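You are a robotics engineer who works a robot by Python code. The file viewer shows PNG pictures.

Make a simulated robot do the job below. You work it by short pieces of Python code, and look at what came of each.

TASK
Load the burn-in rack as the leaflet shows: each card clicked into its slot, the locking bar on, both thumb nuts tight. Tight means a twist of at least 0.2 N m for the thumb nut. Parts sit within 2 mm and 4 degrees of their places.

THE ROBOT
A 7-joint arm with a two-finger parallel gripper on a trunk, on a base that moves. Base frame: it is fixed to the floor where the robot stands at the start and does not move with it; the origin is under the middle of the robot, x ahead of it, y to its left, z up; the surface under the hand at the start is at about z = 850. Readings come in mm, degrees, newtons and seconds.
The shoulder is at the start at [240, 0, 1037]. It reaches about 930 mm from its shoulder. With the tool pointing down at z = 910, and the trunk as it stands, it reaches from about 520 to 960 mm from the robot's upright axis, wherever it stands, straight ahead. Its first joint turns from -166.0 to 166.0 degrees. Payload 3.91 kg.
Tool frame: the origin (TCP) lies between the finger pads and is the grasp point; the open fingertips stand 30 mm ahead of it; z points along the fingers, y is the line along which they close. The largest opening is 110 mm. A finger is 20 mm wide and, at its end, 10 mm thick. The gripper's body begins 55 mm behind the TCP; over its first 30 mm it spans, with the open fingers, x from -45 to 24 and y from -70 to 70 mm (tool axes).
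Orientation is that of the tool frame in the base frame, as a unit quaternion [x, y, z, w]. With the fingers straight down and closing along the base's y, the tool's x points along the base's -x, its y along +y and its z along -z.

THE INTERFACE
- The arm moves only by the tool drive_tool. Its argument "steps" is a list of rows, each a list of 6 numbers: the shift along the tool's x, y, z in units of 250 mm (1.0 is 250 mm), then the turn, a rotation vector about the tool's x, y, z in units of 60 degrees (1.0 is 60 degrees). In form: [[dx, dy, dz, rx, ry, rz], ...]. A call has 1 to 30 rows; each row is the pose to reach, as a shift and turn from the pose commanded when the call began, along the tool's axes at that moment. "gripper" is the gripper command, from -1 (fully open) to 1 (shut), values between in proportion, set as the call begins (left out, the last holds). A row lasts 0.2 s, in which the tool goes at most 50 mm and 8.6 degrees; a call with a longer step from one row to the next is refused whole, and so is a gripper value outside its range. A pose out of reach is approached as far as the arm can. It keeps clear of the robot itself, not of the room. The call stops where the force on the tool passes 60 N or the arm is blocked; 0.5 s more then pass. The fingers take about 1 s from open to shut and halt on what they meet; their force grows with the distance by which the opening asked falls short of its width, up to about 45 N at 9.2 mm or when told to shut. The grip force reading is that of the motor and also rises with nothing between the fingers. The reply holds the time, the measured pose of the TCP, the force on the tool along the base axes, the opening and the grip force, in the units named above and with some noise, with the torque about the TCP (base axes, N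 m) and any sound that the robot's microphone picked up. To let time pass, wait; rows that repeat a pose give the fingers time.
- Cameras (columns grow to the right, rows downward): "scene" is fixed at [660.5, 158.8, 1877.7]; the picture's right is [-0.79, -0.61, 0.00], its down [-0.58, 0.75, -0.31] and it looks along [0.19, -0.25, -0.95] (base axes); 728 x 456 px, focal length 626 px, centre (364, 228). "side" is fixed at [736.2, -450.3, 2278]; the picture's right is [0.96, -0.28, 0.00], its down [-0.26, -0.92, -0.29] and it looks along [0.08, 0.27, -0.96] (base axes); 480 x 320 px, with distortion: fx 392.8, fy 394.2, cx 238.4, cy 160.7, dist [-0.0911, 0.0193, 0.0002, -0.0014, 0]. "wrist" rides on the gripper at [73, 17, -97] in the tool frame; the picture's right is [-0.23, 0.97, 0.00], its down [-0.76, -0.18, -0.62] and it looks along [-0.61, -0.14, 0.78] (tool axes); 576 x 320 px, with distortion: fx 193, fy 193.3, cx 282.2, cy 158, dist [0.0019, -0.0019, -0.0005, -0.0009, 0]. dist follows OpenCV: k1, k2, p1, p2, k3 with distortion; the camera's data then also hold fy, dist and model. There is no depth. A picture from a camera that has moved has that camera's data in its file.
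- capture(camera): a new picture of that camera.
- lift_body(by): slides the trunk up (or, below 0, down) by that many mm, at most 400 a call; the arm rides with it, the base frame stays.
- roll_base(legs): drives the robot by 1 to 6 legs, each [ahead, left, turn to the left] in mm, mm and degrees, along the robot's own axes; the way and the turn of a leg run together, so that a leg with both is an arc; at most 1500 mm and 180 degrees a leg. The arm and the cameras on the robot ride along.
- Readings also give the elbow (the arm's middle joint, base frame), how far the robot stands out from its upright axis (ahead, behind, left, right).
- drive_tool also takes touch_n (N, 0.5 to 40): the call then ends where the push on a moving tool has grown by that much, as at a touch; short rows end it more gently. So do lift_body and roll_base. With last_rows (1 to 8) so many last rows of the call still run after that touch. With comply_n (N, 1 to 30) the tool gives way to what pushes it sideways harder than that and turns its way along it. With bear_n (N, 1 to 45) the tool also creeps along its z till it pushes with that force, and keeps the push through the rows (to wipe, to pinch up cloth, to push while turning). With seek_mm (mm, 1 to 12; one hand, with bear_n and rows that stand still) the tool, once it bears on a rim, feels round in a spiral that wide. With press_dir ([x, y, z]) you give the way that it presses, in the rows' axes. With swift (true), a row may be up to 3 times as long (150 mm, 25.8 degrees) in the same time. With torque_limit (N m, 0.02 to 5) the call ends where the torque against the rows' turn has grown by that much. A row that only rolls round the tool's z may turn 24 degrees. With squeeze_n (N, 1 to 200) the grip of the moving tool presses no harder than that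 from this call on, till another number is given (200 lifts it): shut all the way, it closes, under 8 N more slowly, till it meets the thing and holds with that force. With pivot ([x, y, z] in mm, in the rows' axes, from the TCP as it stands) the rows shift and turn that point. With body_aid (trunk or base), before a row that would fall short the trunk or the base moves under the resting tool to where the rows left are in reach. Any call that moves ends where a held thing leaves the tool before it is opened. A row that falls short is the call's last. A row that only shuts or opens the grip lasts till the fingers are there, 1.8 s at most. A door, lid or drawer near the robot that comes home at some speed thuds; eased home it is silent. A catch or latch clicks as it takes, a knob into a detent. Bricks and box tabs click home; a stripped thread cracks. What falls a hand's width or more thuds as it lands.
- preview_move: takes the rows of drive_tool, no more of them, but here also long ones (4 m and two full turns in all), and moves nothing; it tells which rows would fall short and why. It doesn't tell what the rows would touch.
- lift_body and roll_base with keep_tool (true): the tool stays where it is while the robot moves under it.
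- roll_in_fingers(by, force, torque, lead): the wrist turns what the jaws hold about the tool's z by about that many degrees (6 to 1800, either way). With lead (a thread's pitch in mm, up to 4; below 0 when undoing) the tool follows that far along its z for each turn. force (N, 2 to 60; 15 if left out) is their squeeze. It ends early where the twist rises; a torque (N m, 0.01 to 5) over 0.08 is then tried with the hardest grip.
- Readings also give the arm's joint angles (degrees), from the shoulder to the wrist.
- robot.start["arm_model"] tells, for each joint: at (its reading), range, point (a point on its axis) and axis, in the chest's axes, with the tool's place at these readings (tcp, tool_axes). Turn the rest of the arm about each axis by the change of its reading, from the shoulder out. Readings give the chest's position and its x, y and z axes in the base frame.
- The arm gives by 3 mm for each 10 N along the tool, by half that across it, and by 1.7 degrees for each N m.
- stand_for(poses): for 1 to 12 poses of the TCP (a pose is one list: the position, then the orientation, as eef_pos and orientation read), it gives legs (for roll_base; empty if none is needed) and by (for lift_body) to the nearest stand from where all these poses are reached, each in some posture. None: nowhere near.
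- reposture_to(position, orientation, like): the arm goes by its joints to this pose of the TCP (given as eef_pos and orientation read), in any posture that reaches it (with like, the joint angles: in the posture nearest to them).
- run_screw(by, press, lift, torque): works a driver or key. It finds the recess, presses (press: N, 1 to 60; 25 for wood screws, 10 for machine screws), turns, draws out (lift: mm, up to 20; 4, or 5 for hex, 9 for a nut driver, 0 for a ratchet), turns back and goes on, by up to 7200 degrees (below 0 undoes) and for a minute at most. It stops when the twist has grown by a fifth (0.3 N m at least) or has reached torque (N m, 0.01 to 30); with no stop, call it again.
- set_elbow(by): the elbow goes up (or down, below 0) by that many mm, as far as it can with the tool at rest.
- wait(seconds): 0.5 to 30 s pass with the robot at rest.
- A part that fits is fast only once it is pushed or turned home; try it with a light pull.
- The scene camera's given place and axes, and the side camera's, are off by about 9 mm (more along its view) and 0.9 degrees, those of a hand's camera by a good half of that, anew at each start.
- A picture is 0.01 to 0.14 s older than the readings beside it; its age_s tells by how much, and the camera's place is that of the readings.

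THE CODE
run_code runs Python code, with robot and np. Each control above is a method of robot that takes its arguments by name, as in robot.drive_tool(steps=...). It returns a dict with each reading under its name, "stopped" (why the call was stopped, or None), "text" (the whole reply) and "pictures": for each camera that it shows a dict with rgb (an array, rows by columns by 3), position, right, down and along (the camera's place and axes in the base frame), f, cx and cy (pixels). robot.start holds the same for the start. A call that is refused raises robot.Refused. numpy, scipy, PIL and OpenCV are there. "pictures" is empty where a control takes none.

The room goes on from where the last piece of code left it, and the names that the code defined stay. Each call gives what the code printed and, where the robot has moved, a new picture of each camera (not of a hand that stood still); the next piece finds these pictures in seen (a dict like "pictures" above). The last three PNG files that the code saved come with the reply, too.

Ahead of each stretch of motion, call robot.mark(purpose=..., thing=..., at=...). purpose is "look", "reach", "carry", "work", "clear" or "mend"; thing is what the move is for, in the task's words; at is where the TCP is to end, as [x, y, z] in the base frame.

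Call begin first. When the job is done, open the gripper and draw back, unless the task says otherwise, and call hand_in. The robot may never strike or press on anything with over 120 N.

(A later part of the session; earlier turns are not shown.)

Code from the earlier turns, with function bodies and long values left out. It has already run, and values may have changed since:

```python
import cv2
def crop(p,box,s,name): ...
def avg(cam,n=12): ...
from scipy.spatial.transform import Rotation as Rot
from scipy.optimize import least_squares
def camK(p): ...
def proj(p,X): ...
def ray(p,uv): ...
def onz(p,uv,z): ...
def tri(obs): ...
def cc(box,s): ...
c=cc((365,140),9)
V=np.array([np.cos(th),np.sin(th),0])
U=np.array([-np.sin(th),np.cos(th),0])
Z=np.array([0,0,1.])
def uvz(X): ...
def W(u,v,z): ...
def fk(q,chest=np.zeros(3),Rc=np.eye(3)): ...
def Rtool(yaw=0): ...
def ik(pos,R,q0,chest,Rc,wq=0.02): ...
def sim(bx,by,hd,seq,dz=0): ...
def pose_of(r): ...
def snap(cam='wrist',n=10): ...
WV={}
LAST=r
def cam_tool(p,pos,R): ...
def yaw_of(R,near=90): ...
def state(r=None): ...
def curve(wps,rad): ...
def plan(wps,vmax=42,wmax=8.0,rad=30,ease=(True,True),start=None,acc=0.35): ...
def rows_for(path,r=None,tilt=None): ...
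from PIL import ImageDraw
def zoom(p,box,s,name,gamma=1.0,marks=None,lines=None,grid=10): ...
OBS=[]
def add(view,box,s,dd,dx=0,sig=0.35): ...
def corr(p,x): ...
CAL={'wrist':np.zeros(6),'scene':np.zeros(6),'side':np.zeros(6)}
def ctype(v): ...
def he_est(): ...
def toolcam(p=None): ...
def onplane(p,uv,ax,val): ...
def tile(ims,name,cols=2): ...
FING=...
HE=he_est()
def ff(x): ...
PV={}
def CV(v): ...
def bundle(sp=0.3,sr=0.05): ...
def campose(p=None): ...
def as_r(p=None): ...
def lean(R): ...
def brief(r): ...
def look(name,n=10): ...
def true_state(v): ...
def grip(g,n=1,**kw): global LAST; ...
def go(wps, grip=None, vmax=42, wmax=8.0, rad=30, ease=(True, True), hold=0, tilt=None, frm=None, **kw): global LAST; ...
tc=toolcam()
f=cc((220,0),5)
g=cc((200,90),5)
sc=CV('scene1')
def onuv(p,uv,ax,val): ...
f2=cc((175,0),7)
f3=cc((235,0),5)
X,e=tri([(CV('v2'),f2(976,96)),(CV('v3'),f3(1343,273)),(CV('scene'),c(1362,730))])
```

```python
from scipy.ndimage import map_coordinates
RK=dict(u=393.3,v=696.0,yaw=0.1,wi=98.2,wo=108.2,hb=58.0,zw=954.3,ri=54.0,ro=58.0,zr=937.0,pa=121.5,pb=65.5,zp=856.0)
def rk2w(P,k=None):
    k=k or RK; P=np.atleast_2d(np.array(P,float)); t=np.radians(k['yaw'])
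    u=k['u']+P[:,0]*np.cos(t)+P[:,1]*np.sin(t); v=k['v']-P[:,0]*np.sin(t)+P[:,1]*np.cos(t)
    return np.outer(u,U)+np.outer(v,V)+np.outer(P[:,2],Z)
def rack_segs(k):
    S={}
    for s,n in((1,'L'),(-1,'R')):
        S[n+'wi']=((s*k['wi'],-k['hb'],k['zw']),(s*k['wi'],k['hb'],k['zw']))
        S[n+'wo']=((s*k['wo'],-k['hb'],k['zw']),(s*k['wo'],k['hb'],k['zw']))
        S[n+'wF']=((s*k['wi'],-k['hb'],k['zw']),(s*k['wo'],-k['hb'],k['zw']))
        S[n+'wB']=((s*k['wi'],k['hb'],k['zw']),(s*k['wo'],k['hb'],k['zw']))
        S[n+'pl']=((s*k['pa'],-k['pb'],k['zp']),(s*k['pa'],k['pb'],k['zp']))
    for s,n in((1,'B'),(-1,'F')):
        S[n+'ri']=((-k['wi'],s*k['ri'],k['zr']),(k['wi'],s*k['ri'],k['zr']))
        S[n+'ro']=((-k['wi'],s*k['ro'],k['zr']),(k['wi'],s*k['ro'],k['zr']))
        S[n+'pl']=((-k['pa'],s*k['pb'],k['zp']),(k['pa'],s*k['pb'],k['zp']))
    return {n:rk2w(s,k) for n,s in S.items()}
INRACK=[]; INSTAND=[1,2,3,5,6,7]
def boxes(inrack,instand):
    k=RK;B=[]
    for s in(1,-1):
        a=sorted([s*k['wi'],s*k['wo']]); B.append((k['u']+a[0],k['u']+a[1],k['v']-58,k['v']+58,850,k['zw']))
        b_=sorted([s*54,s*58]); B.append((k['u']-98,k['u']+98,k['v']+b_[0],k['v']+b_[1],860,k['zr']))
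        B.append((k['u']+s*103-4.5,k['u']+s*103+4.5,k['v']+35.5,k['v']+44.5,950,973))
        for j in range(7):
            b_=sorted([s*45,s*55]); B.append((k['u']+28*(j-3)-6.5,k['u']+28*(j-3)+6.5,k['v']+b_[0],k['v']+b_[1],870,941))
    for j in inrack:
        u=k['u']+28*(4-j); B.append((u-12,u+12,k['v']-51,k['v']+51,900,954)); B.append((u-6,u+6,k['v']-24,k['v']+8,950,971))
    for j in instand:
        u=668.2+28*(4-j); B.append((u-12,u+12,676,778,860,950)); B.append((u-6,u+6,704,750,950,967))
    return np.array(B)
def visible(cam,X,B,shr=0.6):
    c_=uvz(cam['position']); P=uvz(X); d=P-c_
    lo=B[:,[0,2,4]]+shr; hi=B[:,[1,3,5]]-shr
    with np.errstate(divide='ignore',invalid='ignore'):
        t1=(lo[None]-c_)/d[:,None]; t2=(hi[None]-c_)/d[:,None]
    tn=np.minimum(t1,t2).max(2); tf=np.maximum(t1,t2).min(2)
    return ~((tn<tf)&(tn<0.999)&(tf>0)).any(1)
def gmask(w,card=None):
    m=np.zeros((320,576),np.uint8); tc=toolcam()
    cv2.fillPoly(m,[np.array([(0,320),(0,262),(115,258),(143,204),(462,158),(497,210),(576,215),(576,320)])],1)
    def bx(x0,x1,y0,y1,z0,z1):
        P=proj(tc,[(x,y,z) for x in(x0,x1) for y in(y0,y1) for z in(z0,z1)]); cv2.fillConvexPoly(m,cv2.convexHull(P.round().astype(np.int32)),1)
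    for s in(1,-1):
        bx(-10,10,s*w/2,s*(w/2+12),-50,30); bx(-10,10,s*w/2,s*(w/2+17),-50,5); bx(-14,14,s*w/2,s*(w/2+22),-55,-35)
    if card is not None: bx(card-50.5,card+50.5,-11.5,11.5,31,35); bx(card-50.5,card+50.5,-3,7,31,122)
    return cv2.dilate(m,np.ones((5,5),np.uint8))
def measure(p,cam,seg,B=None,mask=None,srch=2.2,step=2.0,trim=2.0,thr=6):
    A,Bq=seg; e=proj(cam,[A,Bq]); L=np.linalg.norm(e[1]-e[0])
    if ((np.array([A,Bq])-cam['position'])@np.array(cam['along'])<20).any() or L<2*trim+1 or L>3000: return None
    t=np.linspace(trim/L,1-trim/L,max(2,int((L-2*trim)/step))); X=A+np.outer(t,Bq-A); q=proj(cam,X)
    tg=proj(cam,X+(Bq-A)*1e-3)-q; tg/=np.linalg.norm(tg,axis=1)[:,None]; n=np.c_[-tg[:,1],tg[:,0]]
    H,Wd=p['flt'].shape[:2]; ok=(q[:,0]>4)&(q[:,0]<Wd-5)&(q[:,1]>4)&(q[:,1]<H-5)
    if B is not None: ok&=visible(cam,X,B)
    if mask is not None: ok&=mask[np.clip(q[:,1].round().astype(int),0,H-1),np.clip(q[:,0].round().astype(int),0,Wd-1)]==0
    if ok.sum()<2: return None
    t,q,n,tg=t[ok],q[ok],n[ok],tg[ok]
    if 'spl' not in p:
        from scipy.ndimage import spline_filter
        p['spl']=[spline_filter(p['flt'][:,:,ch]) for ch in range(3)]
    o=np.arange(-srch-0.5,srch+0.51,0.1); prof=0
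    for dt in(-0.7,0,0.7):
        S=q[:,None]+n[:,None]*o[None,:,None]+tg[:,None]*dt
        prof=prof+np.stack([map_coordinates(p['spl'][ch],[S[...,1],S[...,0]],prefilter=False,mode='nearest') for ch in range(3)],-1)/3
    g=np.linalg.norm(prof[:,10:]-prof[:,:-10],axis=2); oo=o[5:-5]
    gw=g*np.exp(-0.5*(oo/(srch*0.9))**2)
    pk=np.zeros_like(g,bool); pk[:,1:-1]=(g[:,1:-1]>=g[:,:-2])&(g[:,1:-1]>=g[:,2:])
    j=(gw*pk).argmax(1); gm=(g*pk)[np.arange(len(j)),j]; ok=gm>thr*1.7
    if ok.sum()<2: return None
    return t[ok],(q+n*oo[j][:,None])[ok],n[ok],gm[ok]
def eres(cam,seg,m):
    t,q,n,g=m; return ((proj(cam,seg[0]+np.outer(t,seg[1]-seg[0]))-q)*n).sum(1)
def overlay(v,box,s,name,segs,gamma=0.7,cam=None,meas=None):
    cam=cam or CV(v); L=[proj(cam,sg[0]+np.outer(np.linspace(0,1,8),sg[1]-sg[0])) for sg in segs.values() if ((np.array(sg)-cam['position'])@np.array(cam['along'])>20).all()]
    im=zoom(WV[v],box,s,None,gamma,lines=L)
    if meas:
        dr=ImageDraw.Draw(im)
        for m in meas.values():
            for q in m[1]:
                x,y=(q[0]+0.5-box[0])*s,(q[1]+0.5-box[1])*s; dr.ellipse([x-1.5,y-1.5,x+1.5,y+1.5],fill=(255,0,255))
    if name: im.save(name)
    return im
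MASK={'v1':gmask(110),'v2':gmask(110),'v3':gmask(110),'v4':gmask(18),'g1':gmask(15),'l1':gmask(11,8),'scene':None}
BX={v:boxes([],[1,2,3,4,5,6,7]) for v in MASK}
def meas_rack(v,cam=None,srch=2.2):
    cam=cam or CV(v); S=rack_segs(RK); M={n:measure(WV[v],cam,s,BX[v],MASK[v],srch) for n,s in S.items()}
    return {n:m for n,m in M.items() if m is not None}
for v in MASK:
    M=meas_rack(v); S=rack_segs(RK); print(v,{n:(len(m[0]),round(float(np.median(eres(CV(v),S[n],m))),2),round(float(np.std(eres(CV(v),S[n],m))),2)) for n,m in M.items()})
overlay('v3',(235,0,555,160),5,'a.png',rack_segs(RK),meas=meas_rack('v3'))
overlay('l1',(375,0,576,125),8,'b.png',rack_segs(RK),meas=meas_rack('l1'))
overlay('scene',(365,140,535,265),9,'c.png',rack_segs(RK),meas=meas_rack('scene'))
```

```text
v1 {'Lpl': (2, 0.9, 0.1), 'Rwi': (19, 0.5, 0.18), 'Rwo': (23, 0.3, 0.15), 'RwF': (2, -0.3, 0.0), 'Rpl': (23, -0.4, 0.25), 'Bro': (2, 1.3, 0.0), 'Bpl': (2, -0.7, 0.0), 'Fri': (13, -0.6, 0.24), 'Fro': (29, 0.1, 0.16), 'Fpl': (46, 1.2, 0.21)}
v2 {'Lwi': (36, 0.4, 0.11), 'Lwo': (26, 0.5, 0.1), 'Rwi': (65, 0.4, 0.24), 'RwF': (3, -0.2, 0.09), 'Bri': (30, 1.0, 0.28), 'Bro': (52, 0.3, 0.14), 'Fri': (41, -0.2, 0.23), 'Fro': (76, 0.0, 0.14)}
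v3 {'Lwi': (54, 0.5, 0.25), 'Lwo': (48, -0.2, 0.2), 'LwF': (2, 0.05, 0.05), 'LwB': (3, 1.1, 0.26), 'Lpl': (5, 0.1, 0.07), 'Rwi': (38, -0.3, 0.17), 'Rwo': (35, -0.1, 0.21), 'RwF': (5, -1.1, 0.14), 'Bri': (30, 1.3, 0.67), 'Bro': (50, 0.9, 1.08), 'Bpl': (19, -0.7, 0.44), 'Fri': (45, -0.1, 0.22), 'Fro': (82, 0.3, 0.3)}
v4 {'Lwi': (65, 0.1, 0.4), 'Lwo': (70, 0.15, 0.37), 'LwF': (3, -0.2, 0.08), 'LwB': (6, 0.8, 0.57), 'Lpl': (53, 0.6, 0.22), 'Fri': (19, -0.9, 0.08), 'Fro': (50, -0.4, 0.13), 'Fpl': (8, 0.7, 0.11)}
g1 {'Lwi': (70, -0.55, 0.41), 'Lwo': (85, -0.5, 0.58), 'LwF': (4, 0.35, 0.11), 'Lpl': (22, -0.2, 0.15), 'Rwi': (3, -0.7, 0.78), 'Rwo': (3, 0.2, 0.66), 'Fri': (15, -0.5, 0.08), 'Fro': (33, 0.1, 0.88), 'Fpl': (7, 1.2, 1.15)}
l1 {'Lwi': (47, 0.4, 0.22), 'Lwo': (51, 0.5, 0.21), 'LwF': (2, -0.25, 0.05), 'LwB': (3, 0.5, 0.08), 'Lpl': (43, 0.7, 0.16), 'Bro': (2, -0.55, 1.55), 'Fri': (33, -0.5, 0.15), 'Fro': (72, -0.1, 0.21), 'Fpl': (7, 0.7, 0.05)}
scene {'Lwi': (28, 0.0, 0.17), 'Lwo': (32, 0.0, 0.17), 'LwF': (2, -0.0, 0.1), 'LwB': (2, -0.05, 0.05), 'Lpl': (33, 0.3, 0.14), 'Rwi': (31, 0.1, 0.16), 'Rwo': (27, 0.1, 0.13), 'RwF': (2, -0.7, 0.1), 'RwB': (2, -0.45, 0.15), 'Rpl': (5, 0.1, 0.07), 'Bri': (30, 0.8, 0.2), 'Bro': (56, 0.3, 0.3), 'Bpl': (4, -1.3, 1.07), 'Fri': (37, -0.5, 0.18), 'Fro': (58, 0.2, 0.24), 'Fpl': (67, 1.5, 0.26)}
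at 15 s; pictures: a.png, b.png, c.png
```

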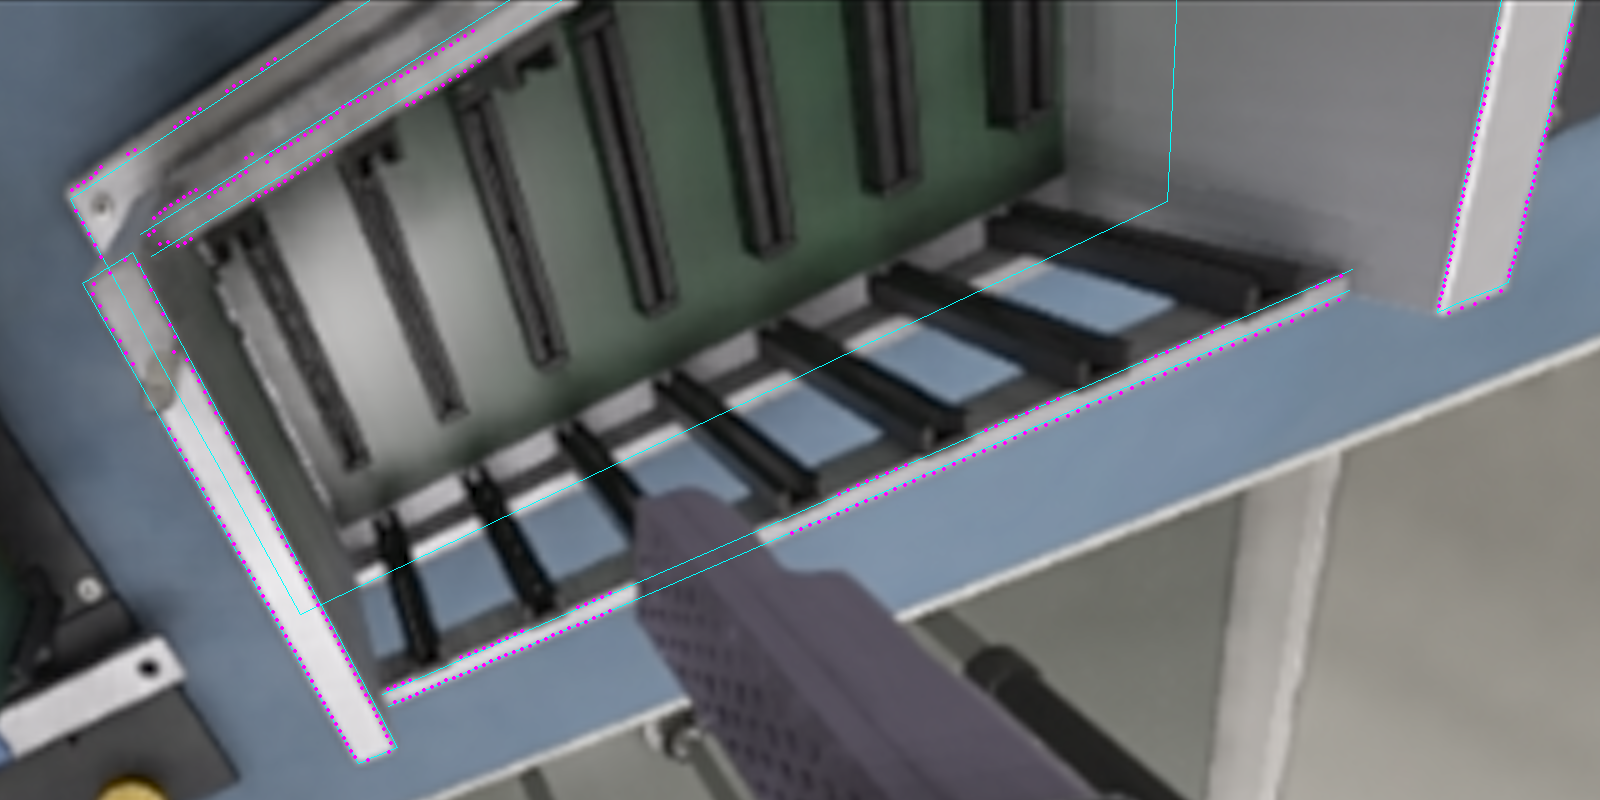

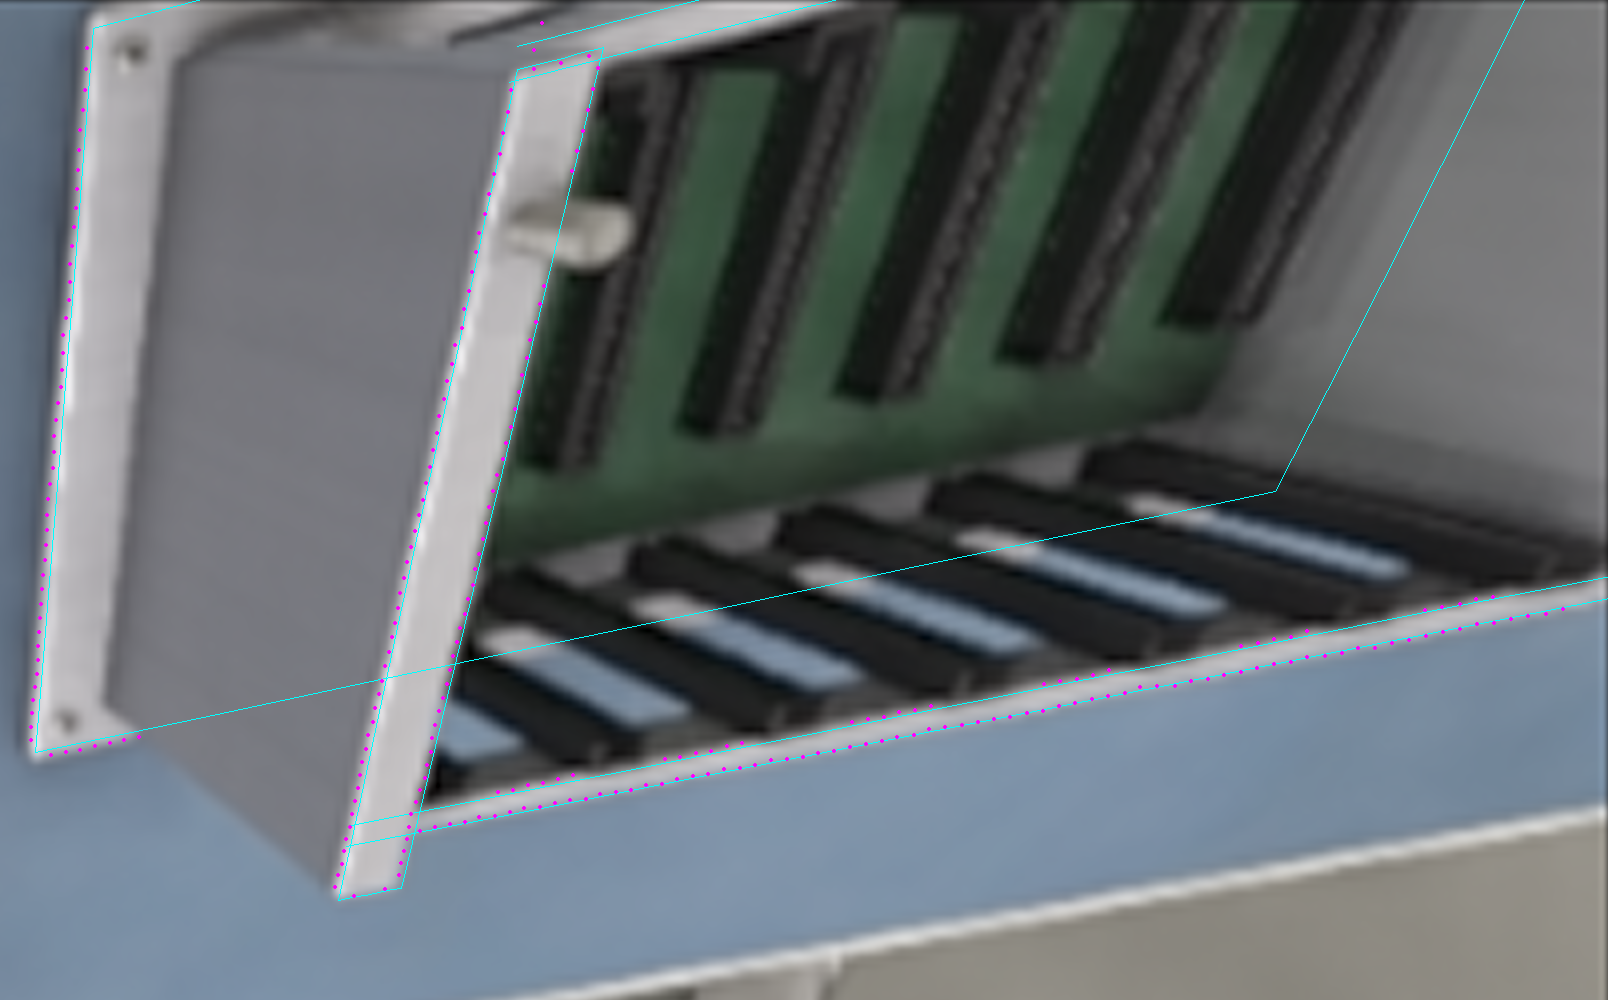

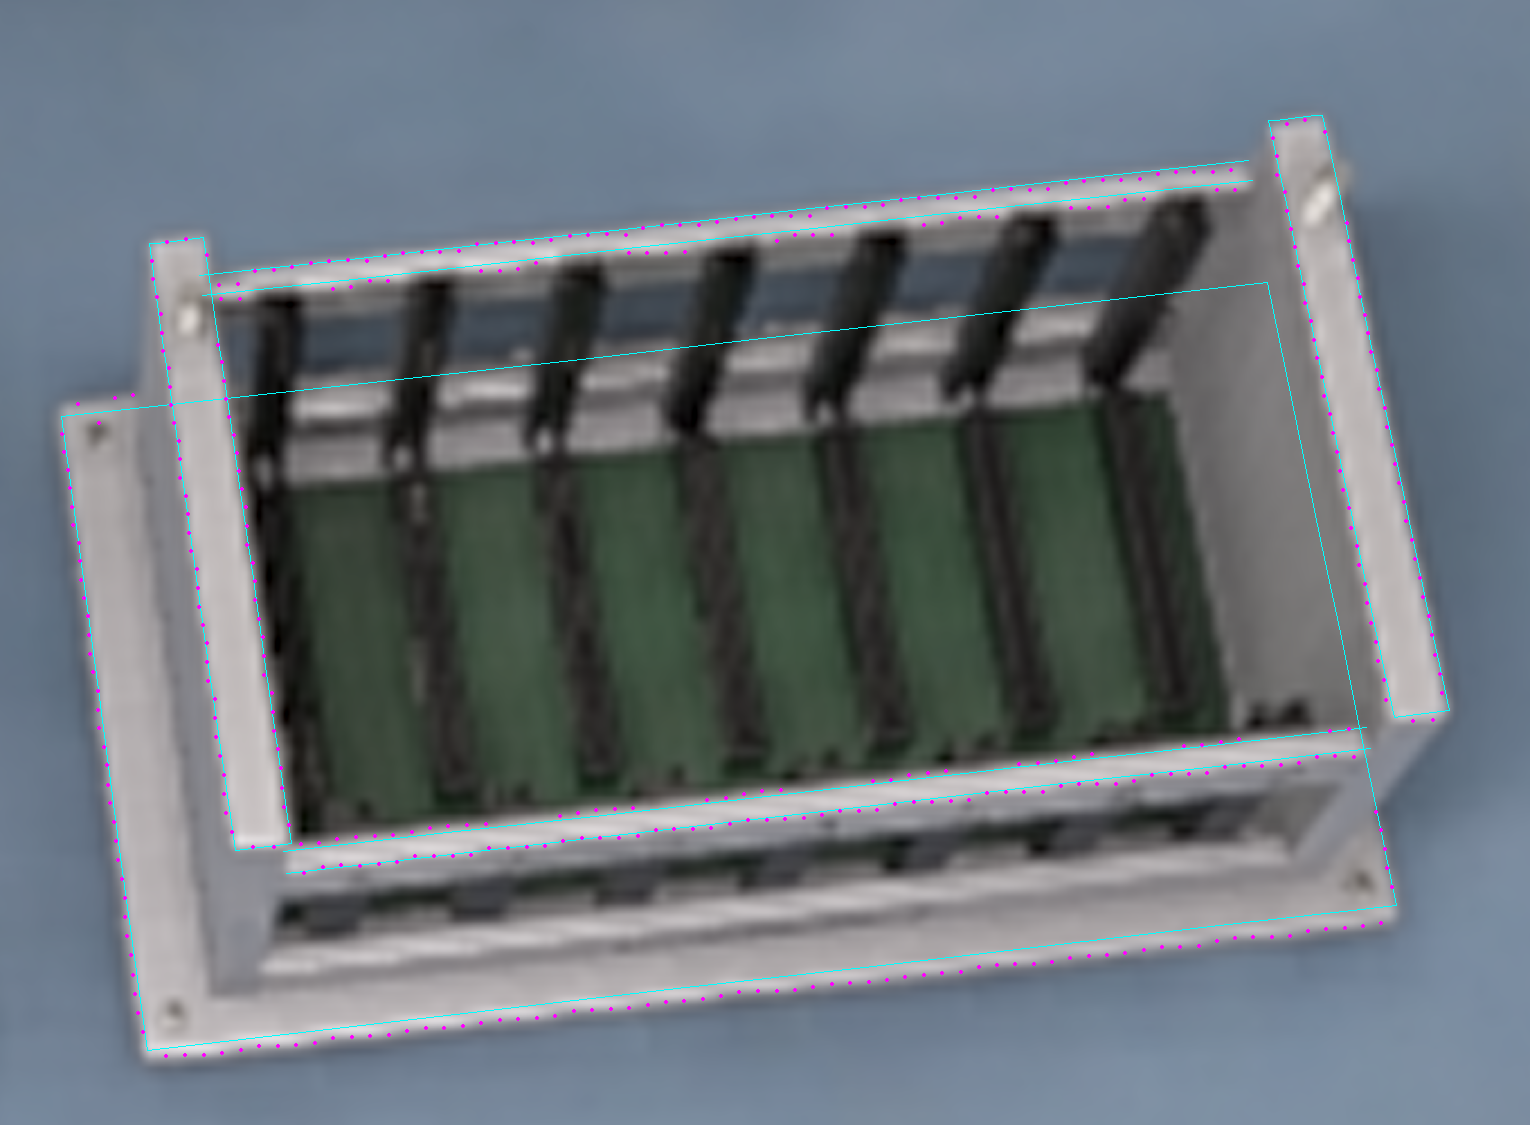

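```python
robot.mark(purpose='carry',thing='red card',at=list(W(477.3,688,1066)))
go([(640,714,1106,180.1),(477.3,688,1106,180.1),(477.3,688,1066,180.1)],vmax=32,rad=14,hold=1); look('h1',16)
WV['scene2']=snap('scene')
MASK['h1']=gmask(11,8); BX['h1']=boxes([],INSTAND)
overlay('h1',(190,0,510,160),5,'a.png',rack_segs(RK),0.55,meas=meas_rack('h1'))
zoom(WV['h1'],(235,0,315,70),14,'b.png',0.5)
```

```text
t 17.1 CAM [ 478.26  687.53 1066.97  180.2 ] lean [-0.18  0.01] | read [ 476.74  687.16 1066.    180.06] F [ 0.49 -0.78  0.4 ] T [-0.01 -0.01  0.  ] w 10.7 gf 45.1 stop None
   q [-7.9, 114.1, 77.8, 91.3, 65.1, 100.5, -42.8] elbow [ 693.  406. 1192.] {}
at 17 s; pictures: scene, wrist, side, a.png, b.png
```

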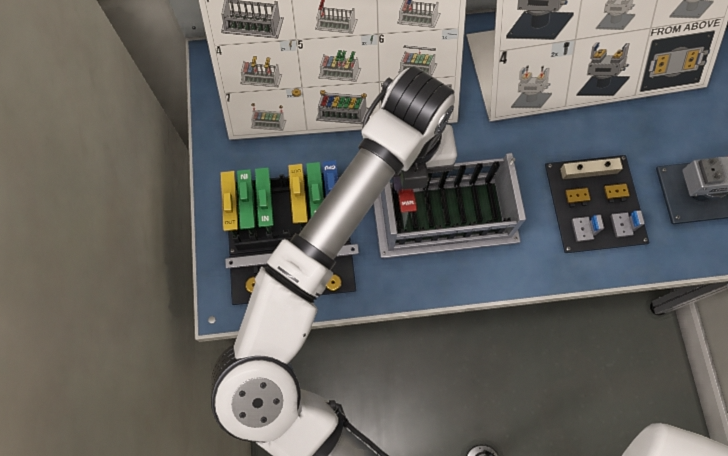

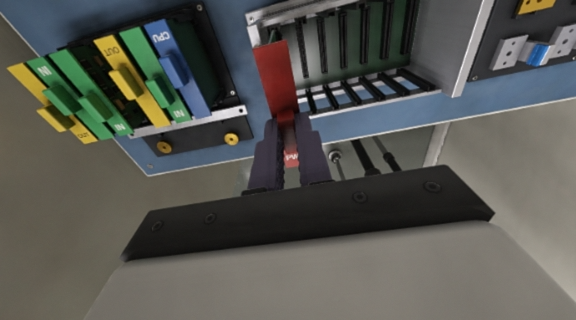

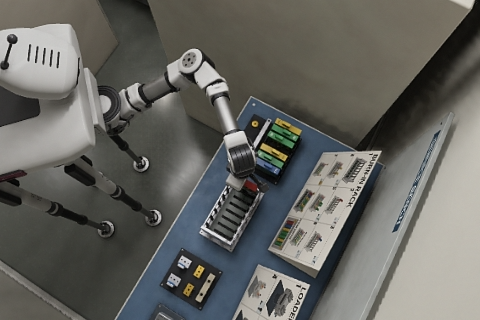

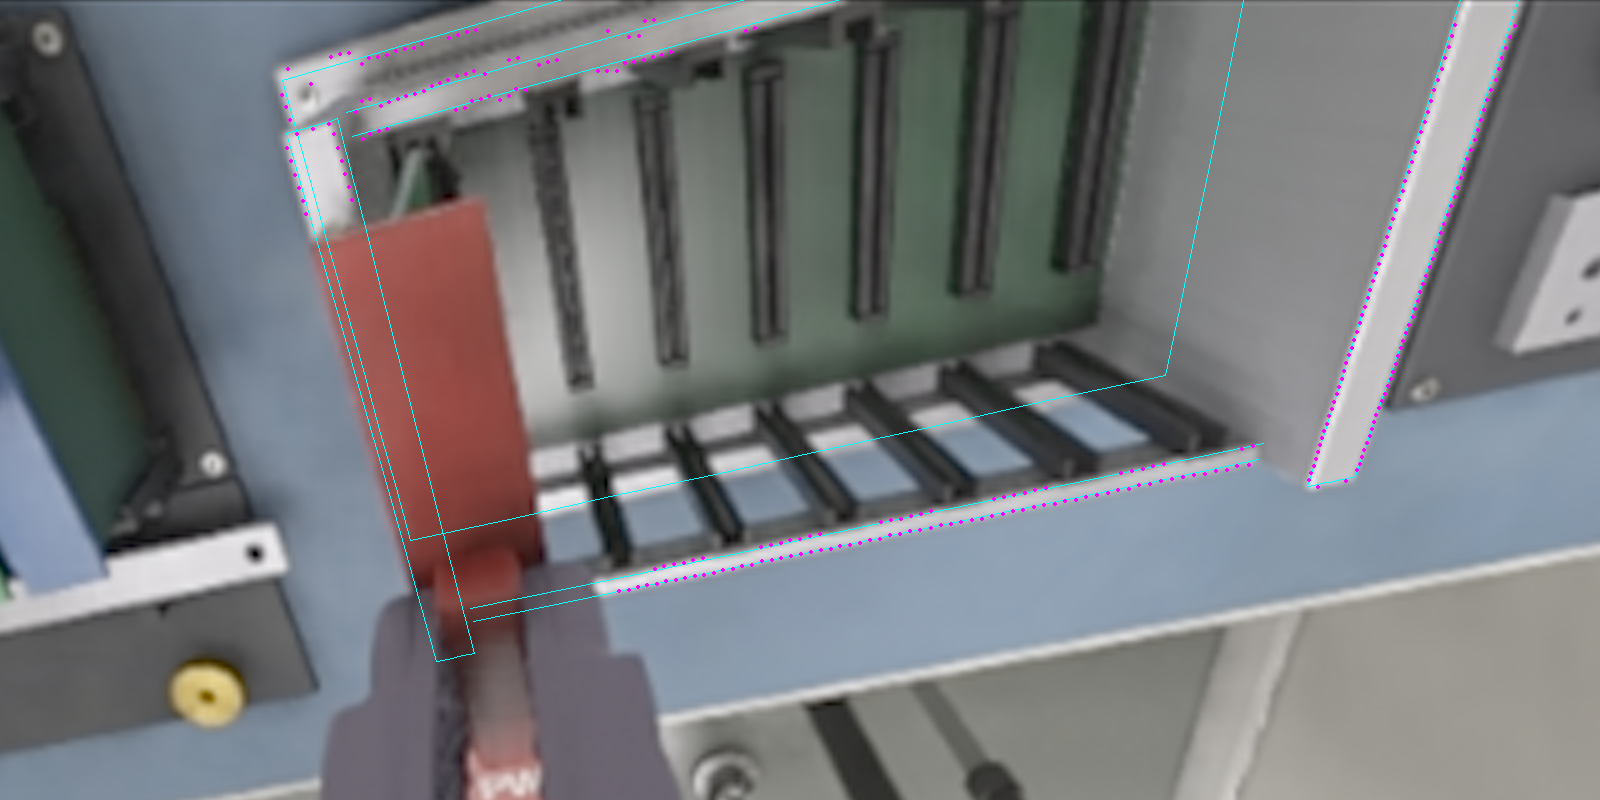

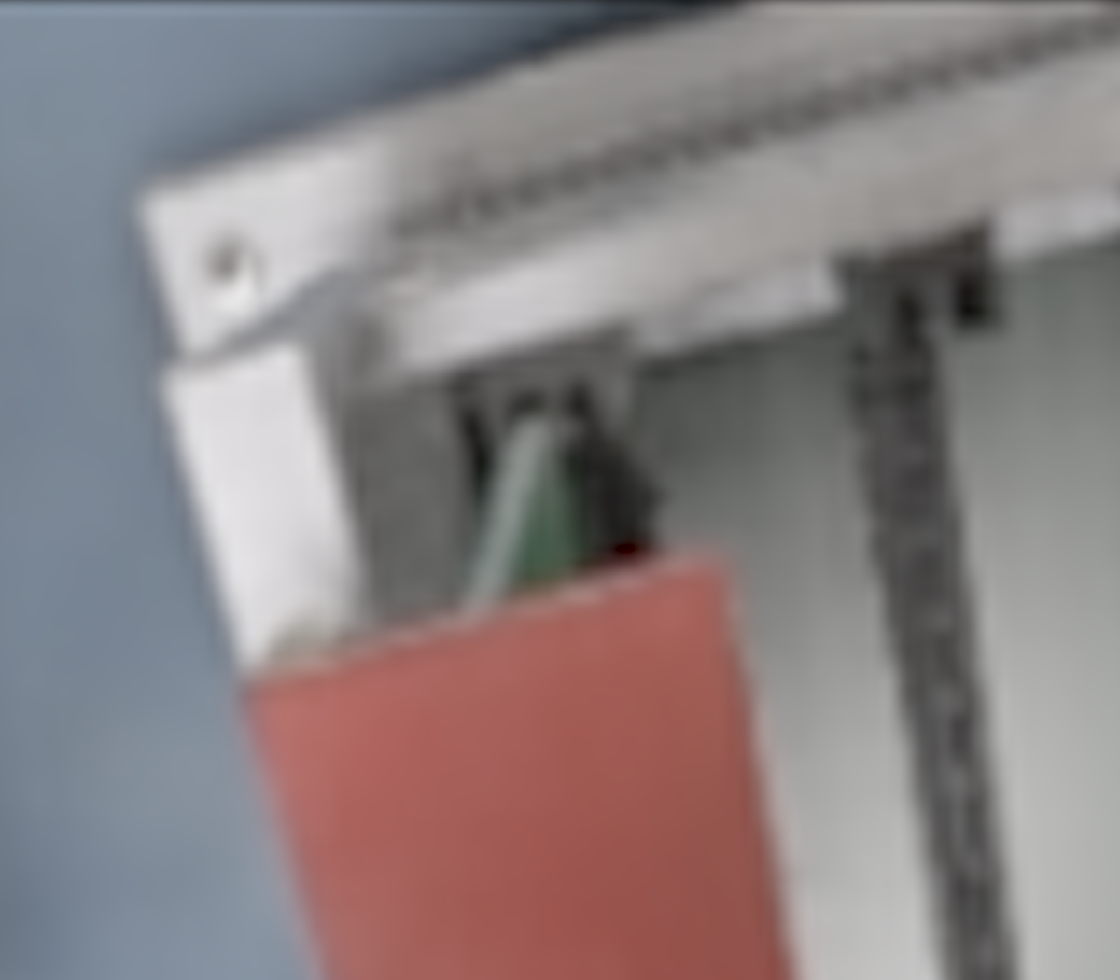

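```python
add('h1',(190,0),5,dict(ssBR=(48,38),ssFR=(211,464),barR=(255,553),nutR=(207,696),rsBL=(310,94),tBL=(1425,389),ptFR=(320,689)))
add('l1',(375,0),8,dict(rsBL=(131,53),rsFL=(67,720)))
add('l1',(220,0),5,dict(nutR=(1266,623),c5BL=(1046,104),c5BR=(1152,81),c6BL=(1181,72),c6BR=(1294,40),c3BL=(805,178),c3BR=(904,148),c1FL=(745,620),c2FL=(826,596)),dx=700)
RK.update(pb=66.5,ri=53.3,ro=57.7)
def joint(sp=0.7,sr=0.1,evs=None):
    evs=evs or list(MASK)
    names=sorted({o[1] for o in OBS}); names=[n for n in names if len({o[0] for o in OBS if o[1]==n})>1]
    ob=[o for o in OBS if o[1] in names]; idx={n:i for i,n in enumerate(names)}
    X0=np.array([tri([(CV(o[0]),o[2]) for o in ob if o[1]==n])[0] for n in names])
    views=sorted({o[0] for o in ob}|set(evs)); G={v:[o for o in ob if o[0]==v] for v in views}
    wv=[v for v in views if ctype(v)=='wrist']; keys=list(RK); n1=23+6*len(wv); nb=n1+len(keys)
    off={'wrist':0,'scene':6,'side':12}
    ME={v:{n:m for n,m in meas_rack(v,srch=1.6).items() if not(n in('Bri','Bro') and v not in('v2','scene')) and not(n=='Fpl' and v in('scene','v1'))} for v in evs}
    t0=dict(WV['v3']); t0['position']=HE[0]; t0['right'],t0['down'],t0['along']=HE[1]
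    k0=np.array([RK[k] for k in keys])
    def f(x):
        X=x[nb:].reshape(-1,3); res=[]; S=rack_segs(dict(zip(keys,x[n1:nb])))
        for v in views:
            k=off[ctype(v)]; cam=corr(WV[v],x[k:k+6])
            if v in wv: j=23+6*wv.index(v); cam=corr(cam,x[j:j+6])
            if G[v]: res.append(((proj(cam,X[[idx[o[1]] for o in G[v]]])-np.array([o[2] for o in G[v]]))/np.array([[o[3]] for o in G[v]])).ravel())
            if v in ME:
                P=np.concatenate([S[n][0]+np.outer(m[0],S[n][1]-S[n][0]) for n,m in ME[v].items()]); q=np.concatenate([m[1] for m in ME[v].values()]); nn=np.concatenate([m[2] for m in ME[v].values()])
                w=np.concatenate([np.full(len(m[0]),1/(0.25*max(1,len(m[0])/3)**.5)) for m in ME[v].values()])
                res.append(((proj(cam,P)-q)*nn).sum(1)*w)
        tc=corr(t0,x[:6]); y=x[18:23]
        res.append(np.concatenate([proj(tc,[y[0]+sx*y[3],y[1]+sy*(w/2+y[4]),y[2]])[0]-uv for sx,sy,w,uv in FING])/0.35)
        res.append((y[:3]-[0,0,30])/0.35)
        res.append(x[:18]/np.r_[[5]*3,[.5]*3,[7,7,12],[.7]*3,[7,7,12],[.7]*3])
        res.append(x[23:n1]/np.tile([sp]*3+[sr]*3,len(wv))); res.append((x[n1:nb]-k0)/3)
        return np.concatenate(res)
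    s=least_squares(f,np.r_[CAL['wrist'],CAL['scene'],CAL['side'],0,0,30,9.6,1.5,np.concatenate([PV.get(v,np.zeros(6)) for v in wv]),k0,X0.ravel()],loss='soft_l1',max_nfev=12)
    for k,o in off.items(): CAL[k]=s.x[o:o+6]
    for j,v in enumerate(wv): PV[v]=s.x[23+6*j:29+6*j]
    RK.update(zip(keys,s.x[n1:nb].tolist()))
    sd=np.sqrt(np.diag(np.linalg.inv(s.jac.T@s.jac))); print('cost',s.cost,'cal',CAL['wrist'],'sd',sd[:6],'fing',s.x[18:23]); print({k:round(v,2) for k,v in RK.items()},sd[n1:nb])
    S=rack_segs(RK)
    for v in ME: print(v,{n:round(float(np.median(eres(CV(v),S[n],m))),2) for n,m in ME[v].items()})
    return {n:s.x[nb:].reshape(-1,3)[idx[n]] for n in names}
import time; t_=time.time()
HE=he_est(); print(HE[0],HE[2])
PT=joint(); print(time.time()-t_)
for k in('v2','v3','v4','g1','l1','h1'): print(k,true_state(k),'cam',state(as_r(WV[k])),'read',state(WV[k]['r']))
```

```text
[ 72.9   17.65 -97.84] [1.04 0.65 0.77]
cost 576.7318395170867 cal [-5.65  3.63 -5.3   0.04 -0.1   0.21] sd [0.47 0.44 0.8  0.07 0.09 0.09] fing [-0.02 -0.15 30.09  9.55  1.37]
{'u': 393.41, 'v': 695.9, 'yaw': -0.05, 'wi': 98.23, 'wo': 108.12, 'hb': 57.74, 'zw': 955.06, 'ri': 53.04, 'ro': 57.74, 'zr': 937.34, 'pa': 121.91, 'pb': 66.91, 'zp': 857.1} [0.49 0.46 0.11 0.21 0.23 0.13 0.79 0.15 0.16 0.81 0.27 0.2  0.88]
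v1 {'Lpl': 0.47, 'Rwi': 0.18, 'Rwo': 0.02, 'RwF': -0.37, 'Rpl': -0.3, 'Bpl': -0.24, 'Fri': -0.26, 'Fro': 0.2}
v2 {'Lwi': -0.09, 'Lwo': 0.08, 'Rwi': 0.07, 'RwF': 0.31, 'Bri': 0.08, 'Bro': 0.02, 'Fri': 0.3, 'Fro': -0.09}
v3 {'Lwi': 0.37, 'Lwo': -0.29, 'LwF': -0.09, 'LwB': -0.17, 'Lpl': -0.21, 'Rwi': 0.0, 'Rwo': -0.0, 'RwF': 0.05, 'Bpl': 0.29, 'Fri': 0.06, 'Fro': -0.01}
v4 {'Lwi': -0.15, 'Lwo': 0.12, 'LwF': 0.04, 'LwB': 0.05, 'Lpl': 0.17, 'Fri': 0.04, 'Fro': -0.03, 'Fpl': -0.04}
g1 {'Lwi': -0.2, 'Lwo': 0.11, 'LwF': 0.05, 'Lpl': -0.06, 'Rwi': -0.57, 'Rwo': -0.02, 'Fri': -0.04, 'Fro': 0.07, 'Fpl': 0.06}
l1 {'Lwi': -0.08, 'Lwo': 0.07, 'LwF': -0.05, 'LwB': 0.11, 'Lpl': 0.08, 'Fri': -0.02, 'Fro': -0.01, 'Fpl': 0.13}
scene {'Lwi': -0.13, 'Lwo': 0.06, 'LwF': 0.12, 'LwB': -0.1, 'Lpl': 0.02, 'Rwi': 0.13, 'Rwo': 0.05, 'RwF': -0.34, 'RwB': 0.04, 'Rpl': 0.16, 'Bri': 0.08, 'Bro': -0.05, 'Bpl': -0.02, 'Fri': -0.15, 'Fro': 0.14}
h1 {'Lwi': 0.42, 'Lwo': -0.17, 'LwB': 0.14, 'Lpl': -0.1, 'Rwi': 0.07, 'Rwo': -0.19, 'RwF': 0.28, 'Bpl': 0.02, 'Fri': 0.01, 'Fro': -0.13}
7.5374836921691895
v2 [ 364.98  664.89 1059.59  104.88    0.11   -0.07] cam [ 365.05  664.51 1059.89  104.98] read [ 365.7   664.78 1060.4   104.93]
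v3 [ 493.26  703.9  1033.56  164.81   -0.21   -0.11] cam [ 493.18  703.78 1033.34  164.86] read [ 493.19  704.81 1032.5   164.77]
v4 [ 668.95  717.2  1020.35  180.17   -0.16    0.05] cam [ 668.32  718.56 1020.07  180.12] read [ 668.78  719.02 1020.4   180.06]
g1 [667.55 718.33 981.49 180.15  -0.13   0.04] cam [667.52 717.48 981.6  180.09] read [667.44 718.82 981.6  180.06]
l1 [ 667.37  717.83 1099.42  180.18    0.26   -0.03] cam [ 667.44  718.19 1098.87  180.08] read [ 666.79  717.91 1100.5   180.17]
h1 [ 477.1   688.17 1066.72  180.13   -0.06   -0.1 ] cam [ 477.87  687.89 1067.08  180.18] read [ 476.74  687.16 1066.    180.06]
at 17 s; pictures: none, as the robot has not moved
```

```python
OBS[:]=[(o if not(o[0]=='h1' and o[1]=='tBL') else ('h1','tFL',o[2],o[3])) for o in OBS]
PT=joint()
for k in('v4','g1','l1','h1'): print(k,true_state(k))
print({n:uvz(PT[n]).round(1).tolist() for n in PT if n[0]=='c' or n[:3] in('nut','bar','stu')})
def plate_segs(x):   # x: cx, cy, z, yaw, half length, half width  (tool frame)
    t=np.radians(x[3]); P=lambda a,b_:np.array([x[0]+a*np.cos(t)-b_*np.sin(t),x[1]+a*np.sin(t)+b_*np.cos(t),x[2]])
    L,w=x[4],x[5]
    return {'l':np.array([P(L,-w),P(-L,-w)]),'r':np.array([P(L,w),P(-L,w)]),'near':np.array([P(L,-w),P(L,w)]),'far':np.array([P(-L,-7),P(-L,3)])}
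def inhand(v,cx=8,z=31.1,sz=0.5):
    tc=toolcam(); x=np.array([cx,0,z,0,50,11.]); m0=gmask(10.7); x0=x.copy()
    for it,sr in enumerate((3.5,1.6)):
        S=plate_segs(x); M={n:measure(WV[v],tc,s,None,m0 if n!='far' else None,sr,step=1.0,trim=2 if n!='far' else 1) for n,s in S.items()}; M={n:m for n,m in M.items() if m is not None}
        def f(x):
            S=plate_segs(x); return np.concatenate([eres(tc,S[n],m)/(0.2*max(1,len(m[0])/3)**.5) for n,m in M.items()]+[(x-x0)/[3,1,sz,1,.15,.15]])
        s=least_squares(f,x,loss='soft_l1',f_scale=0.4); x=s.x
    S=plate_segs(x); print('in hand',x,{n:(len(m[0]),round(float(np.median(eres(tc,S[n],m))),2)) for n,m in M.items()})
    return x
for v in('g1c','l1','h1'): xh=inhand(v)
tc=toolcam(); f=cc((235,0),14)
for q in [(533,415),(485,595)]: print([onplane(tc,f(*q),0,xx) for xx in(57,57.5,58,58.5)])
cam=CV('h1'); print('guide outer corners',[onuv(cam,f(*q),2,939.5) for q in[(455,372),(628,325),(545,392)]])
```

```text
cost 162.0667739680938 cal [-5.08  3.62 -5.44  0.07  0.02  0.15] sd [0.44 0.43 0.78 0.07 0.08 0.09] fing [-0.09  0.07 30.03  9.56  1.39]
{'u': 393.27, 'v': 695.36, 'yaw': -0.15, 'wi': 98.25, 'wo': 108.14, 'hb': 57.67, 'zw': 955.1, 'ri': 53.06, 'ro': 57.74, 'zr': 937.3, 'pa': 121.96, 'pb': 67.22, 'zp': 856.89} [0.47 0.45 0.11 0.2  0.22 0.13 0.76 0.15 0.15 0.79 0.26 0.2  0.85]
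v1 {'Lpl': 0.34, 'Rwi': 0.18, 'Rwo': -0.01, 'RwF': -0.39, 'Rpl': -0.31, 'Bpl': -0.24, 'Fri': -0.33, 'Fro': 0.16}
v2 {'Lwi': -0.08, 'Lwo': 0.12, 'Rwi': 0.07, 'RwF': 0.23, 'Bri': 0.06, 'Bro': -0.05, 'Fri': 0.29, 'Fro': -0.1}
v3 {'Lwi': 0.37, 'Lwo': -0.32, 'LwF': -0.08, 'LwB': 0.17, 'Lpl': -0.19, 'Rwi': -0.01, 'Rwo': -0.01, 'RwF': 0.02, 'Bpl': 0.34, 'Fri': 0.06, 'Fro': -0.02}
v4 {'Lwi': -0.14, 'Lwo': 0.09, 'LwF': 0.1, 'LwB': -0.07, 'Lpl': 0.13, 'Fri': -0.01, 'Fro': -0.1, 'Fpl': -0.07}
g1 {'Lwi': -0.08, 'Lwo': 0.13, 'LwF': 0.06, 'Lpl': -0.09, 'Rwi': 0.42, 'Fri': -0.07, 'Fro': -0.01, 'Fpl': 0.09}
l1 {'Lwi': -0.09, 'Lwo': 0.08, 'LwF': -0.13, 'LwB': 0.05, 'Lpl': 0.07, 'Fri': -0.01, 'Fro': -0.0, 'Fpl': 0.01}
scene {'Lwi': -0.13, 'Lwo': -0.03, 'LwF': 0.12, 'LwB': -0.24, 'Lpl': -0.06, 'Rwi': 0.07, 'Rwo': -0.03, 'RwF': -0.34, 'RwB': 0.13, 'Rpl': 0.14, 'Bri': 0.04, 'Bro': -0.16, 'Bpl': -0.07, 'Fri': -0.15, 'Fro': 0.11}
h1 {'Lwi': 0.35, 'Lwo': -0.24, 'LwB': 0.1, 'Lpl': -0.1, 'Rwi': 0.15, 'Rwo': -0.13, 'RwF': 0.06, 'Bpl': 0.03, 'Fri': 0.09, 'Fro': -0.02}
v4 [ 668.88  717.35 1020.37  180.15   -0.15    0.01]
g1 [667.46 718.46 981.67 180.11  -0.04  -0.02]
l1 [ 667.22  717.92 1099.35  180.16    0.27   -0.04]
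h1 [ 477.23  687.69 1066.65  180.12   -0.1    -0.07]
{'barL': [768.7, 644.9, 873.5], 'barR': [562.4, 644.1, 872.8], 'c1BL': [762.6, 776.4, 951.2], 'c1BR': [740.0, 776.6, 951.2], 'c1FL': [763.5, 676.2, 951.2], 'c1FR': [741.7, 676.1, 951.0], 'c2BL': [735.5, 776.4, 951.6], 'c2BR': [713.9, 776.5, 951.0], 'c2FL': [737.1, 676.0, 949.9], 'c2FR': [715.1, 676.3, 950.5], 'c3BL': [706.6, 776.4, 950.9], 'c3BR': [684.9, 776.6, 950.1], 'c4BL': [678.7, 776.7, 951.3], 'c4BR': [656.6, 776.5, 949.9], 'c4FL': [679.7, 675.9, 950.2], 'c5BL': [652.2, 776.7, 950.9], 'c5BR': [629.6, 776.4, 949.5], 'c5FR': [630.6, 675.2, 950.7], 'c6BL': [622.9, 776.4, 950.9], 'c6BR': [600.5, 776.2, 949.9], 'c6FL': [622.7, 675.9, 949.8], 'c6FR': [601.1, 675.2, 949.2], 'c7BL': [595.8, 776.4, 950.2], 'c7BR': [573.9, 776.1, 949.5], 'c7FL': [595.6, 676.3, 950.2], 'c7FR': [574.6, 676.1, 950.7], 'nutL': [733.9, 603.8, 868.4], 'nutR': [601.6, 592.4, 868.2], 'studL': [496.4, 735.8, 970.1]}
in hand [ 8.21 -0.07 30.49  0.47 50.09 10.99] {'l': (44, -0.01), 'r': (55, -0.0), 'near': (32, -0.0), 'far': (8, -0.05)}
in hand [ 7.75  0.31 30.83  0.08 50.04 11.02] {'l': (55, -0.01), 'r': (56, 0.01), 'near': (32, -0.04), 'far': (7, -0.01)}
in hand [ 8.12  0.07 30.64  0.12 50.19 10.85] {'l': (55, 0.02), 'r': (57, -0.01), 'near': (30, -0.02), 'far': (8, -0.07)}
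[array([ 57.  ,  -1.89, 131.8 ]), array([ 57.5 ,  -1.47, 125.09]), array([ 58.  ,  -1.05, 118.37]), array([ 58.5 ,  -0.63, 111.66])]
[array([57.  , -0.59, 45.44]), array([57.5 , -0.21, 41.18]), array([58.  ,  0.17, 36.92]), array([58.5 ,  0.55, 32.67])]
guide outer corners [array([483.45, 748.58, 939.5 ]), array([470.86, 748.51, 939.5 ]), array([477.53, 746.03, 939.5 ])]
at 17 s; pictures: none, as the robot has not moved
```

```python
ts=true_state('h1')
robot.mark(purpose='carry',thing='red card',at=list(W(477.1,687.5,986)))
go([(477.1,687.5,1060,179.9),(477.1,687.5,986,179.9)],vmax=5,rad=3,frm=ts,touch_n=7); print(LAST['text']); look('i1')
zoom(WV['i1'],(150,0,470,180),5,'a.png',0.6)
```

```text
t 21.4 CAM [476.88 688.23 991.2  179.8 ] lean [-0.08  0.27] | read [475.97 688.09 992.   179.96] F [ 2.05  0.05 -1.5 ] T [0.01 0.03 0.02] w 10.7 gf 44.9 stop stopped in row 19: the force on the tool changed by as much as was asked; the commanded pose now lies on the row's line, as far along as the tool got
   q [-9.1, 109.2, 82.8, 98.0, 70.1, 93.8, -45.0] elbow [ 708.  408. 1160.] {'stopped in row 19': "the force on the tool changed by as much as was asked; the commanded pose now lies on the row's line, as far along as the tool got"}
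t: 21.4
eef_pos: [821.5, -158.6, 992.0]
orientation: [0.922, -0.388, 0.002, 0.002]
wrist_force: [1.5, 1.4, -1.5]
wrist_torque: [0.03, -0.01, 0.02]
gripper_width: 10.7
grasp_force: 44.9
joint angles: [-9.1, 109.2, 82.8, 98.0, 70.1, 93.8, -45.0]
elbow: [791.7, 203.7, 1160.0]
joints allow a turn about the tool's z of: [220.0, -130.0]
trunk travel left (down, up): [-552.0, 130.0]
robot x, y, heading: [213.5, 181.3, 0.2]
stands out: [670.0, 340.0, 340.0, 431.0]
chest position: [352.0, 181.3, 1036.3]
chest axes: [[1.0, 0.0025, -0.0002], [-0.0025, 1.0, -0.0001], [0.0002, 0.0001, 1.0]]
stopped in row 19: the force on the tool changed by as much as was asked; the commanded pose now lies on the row's line, as far along as the tool got
at 21 s; pictures: scene, wrist, side, a.png
```

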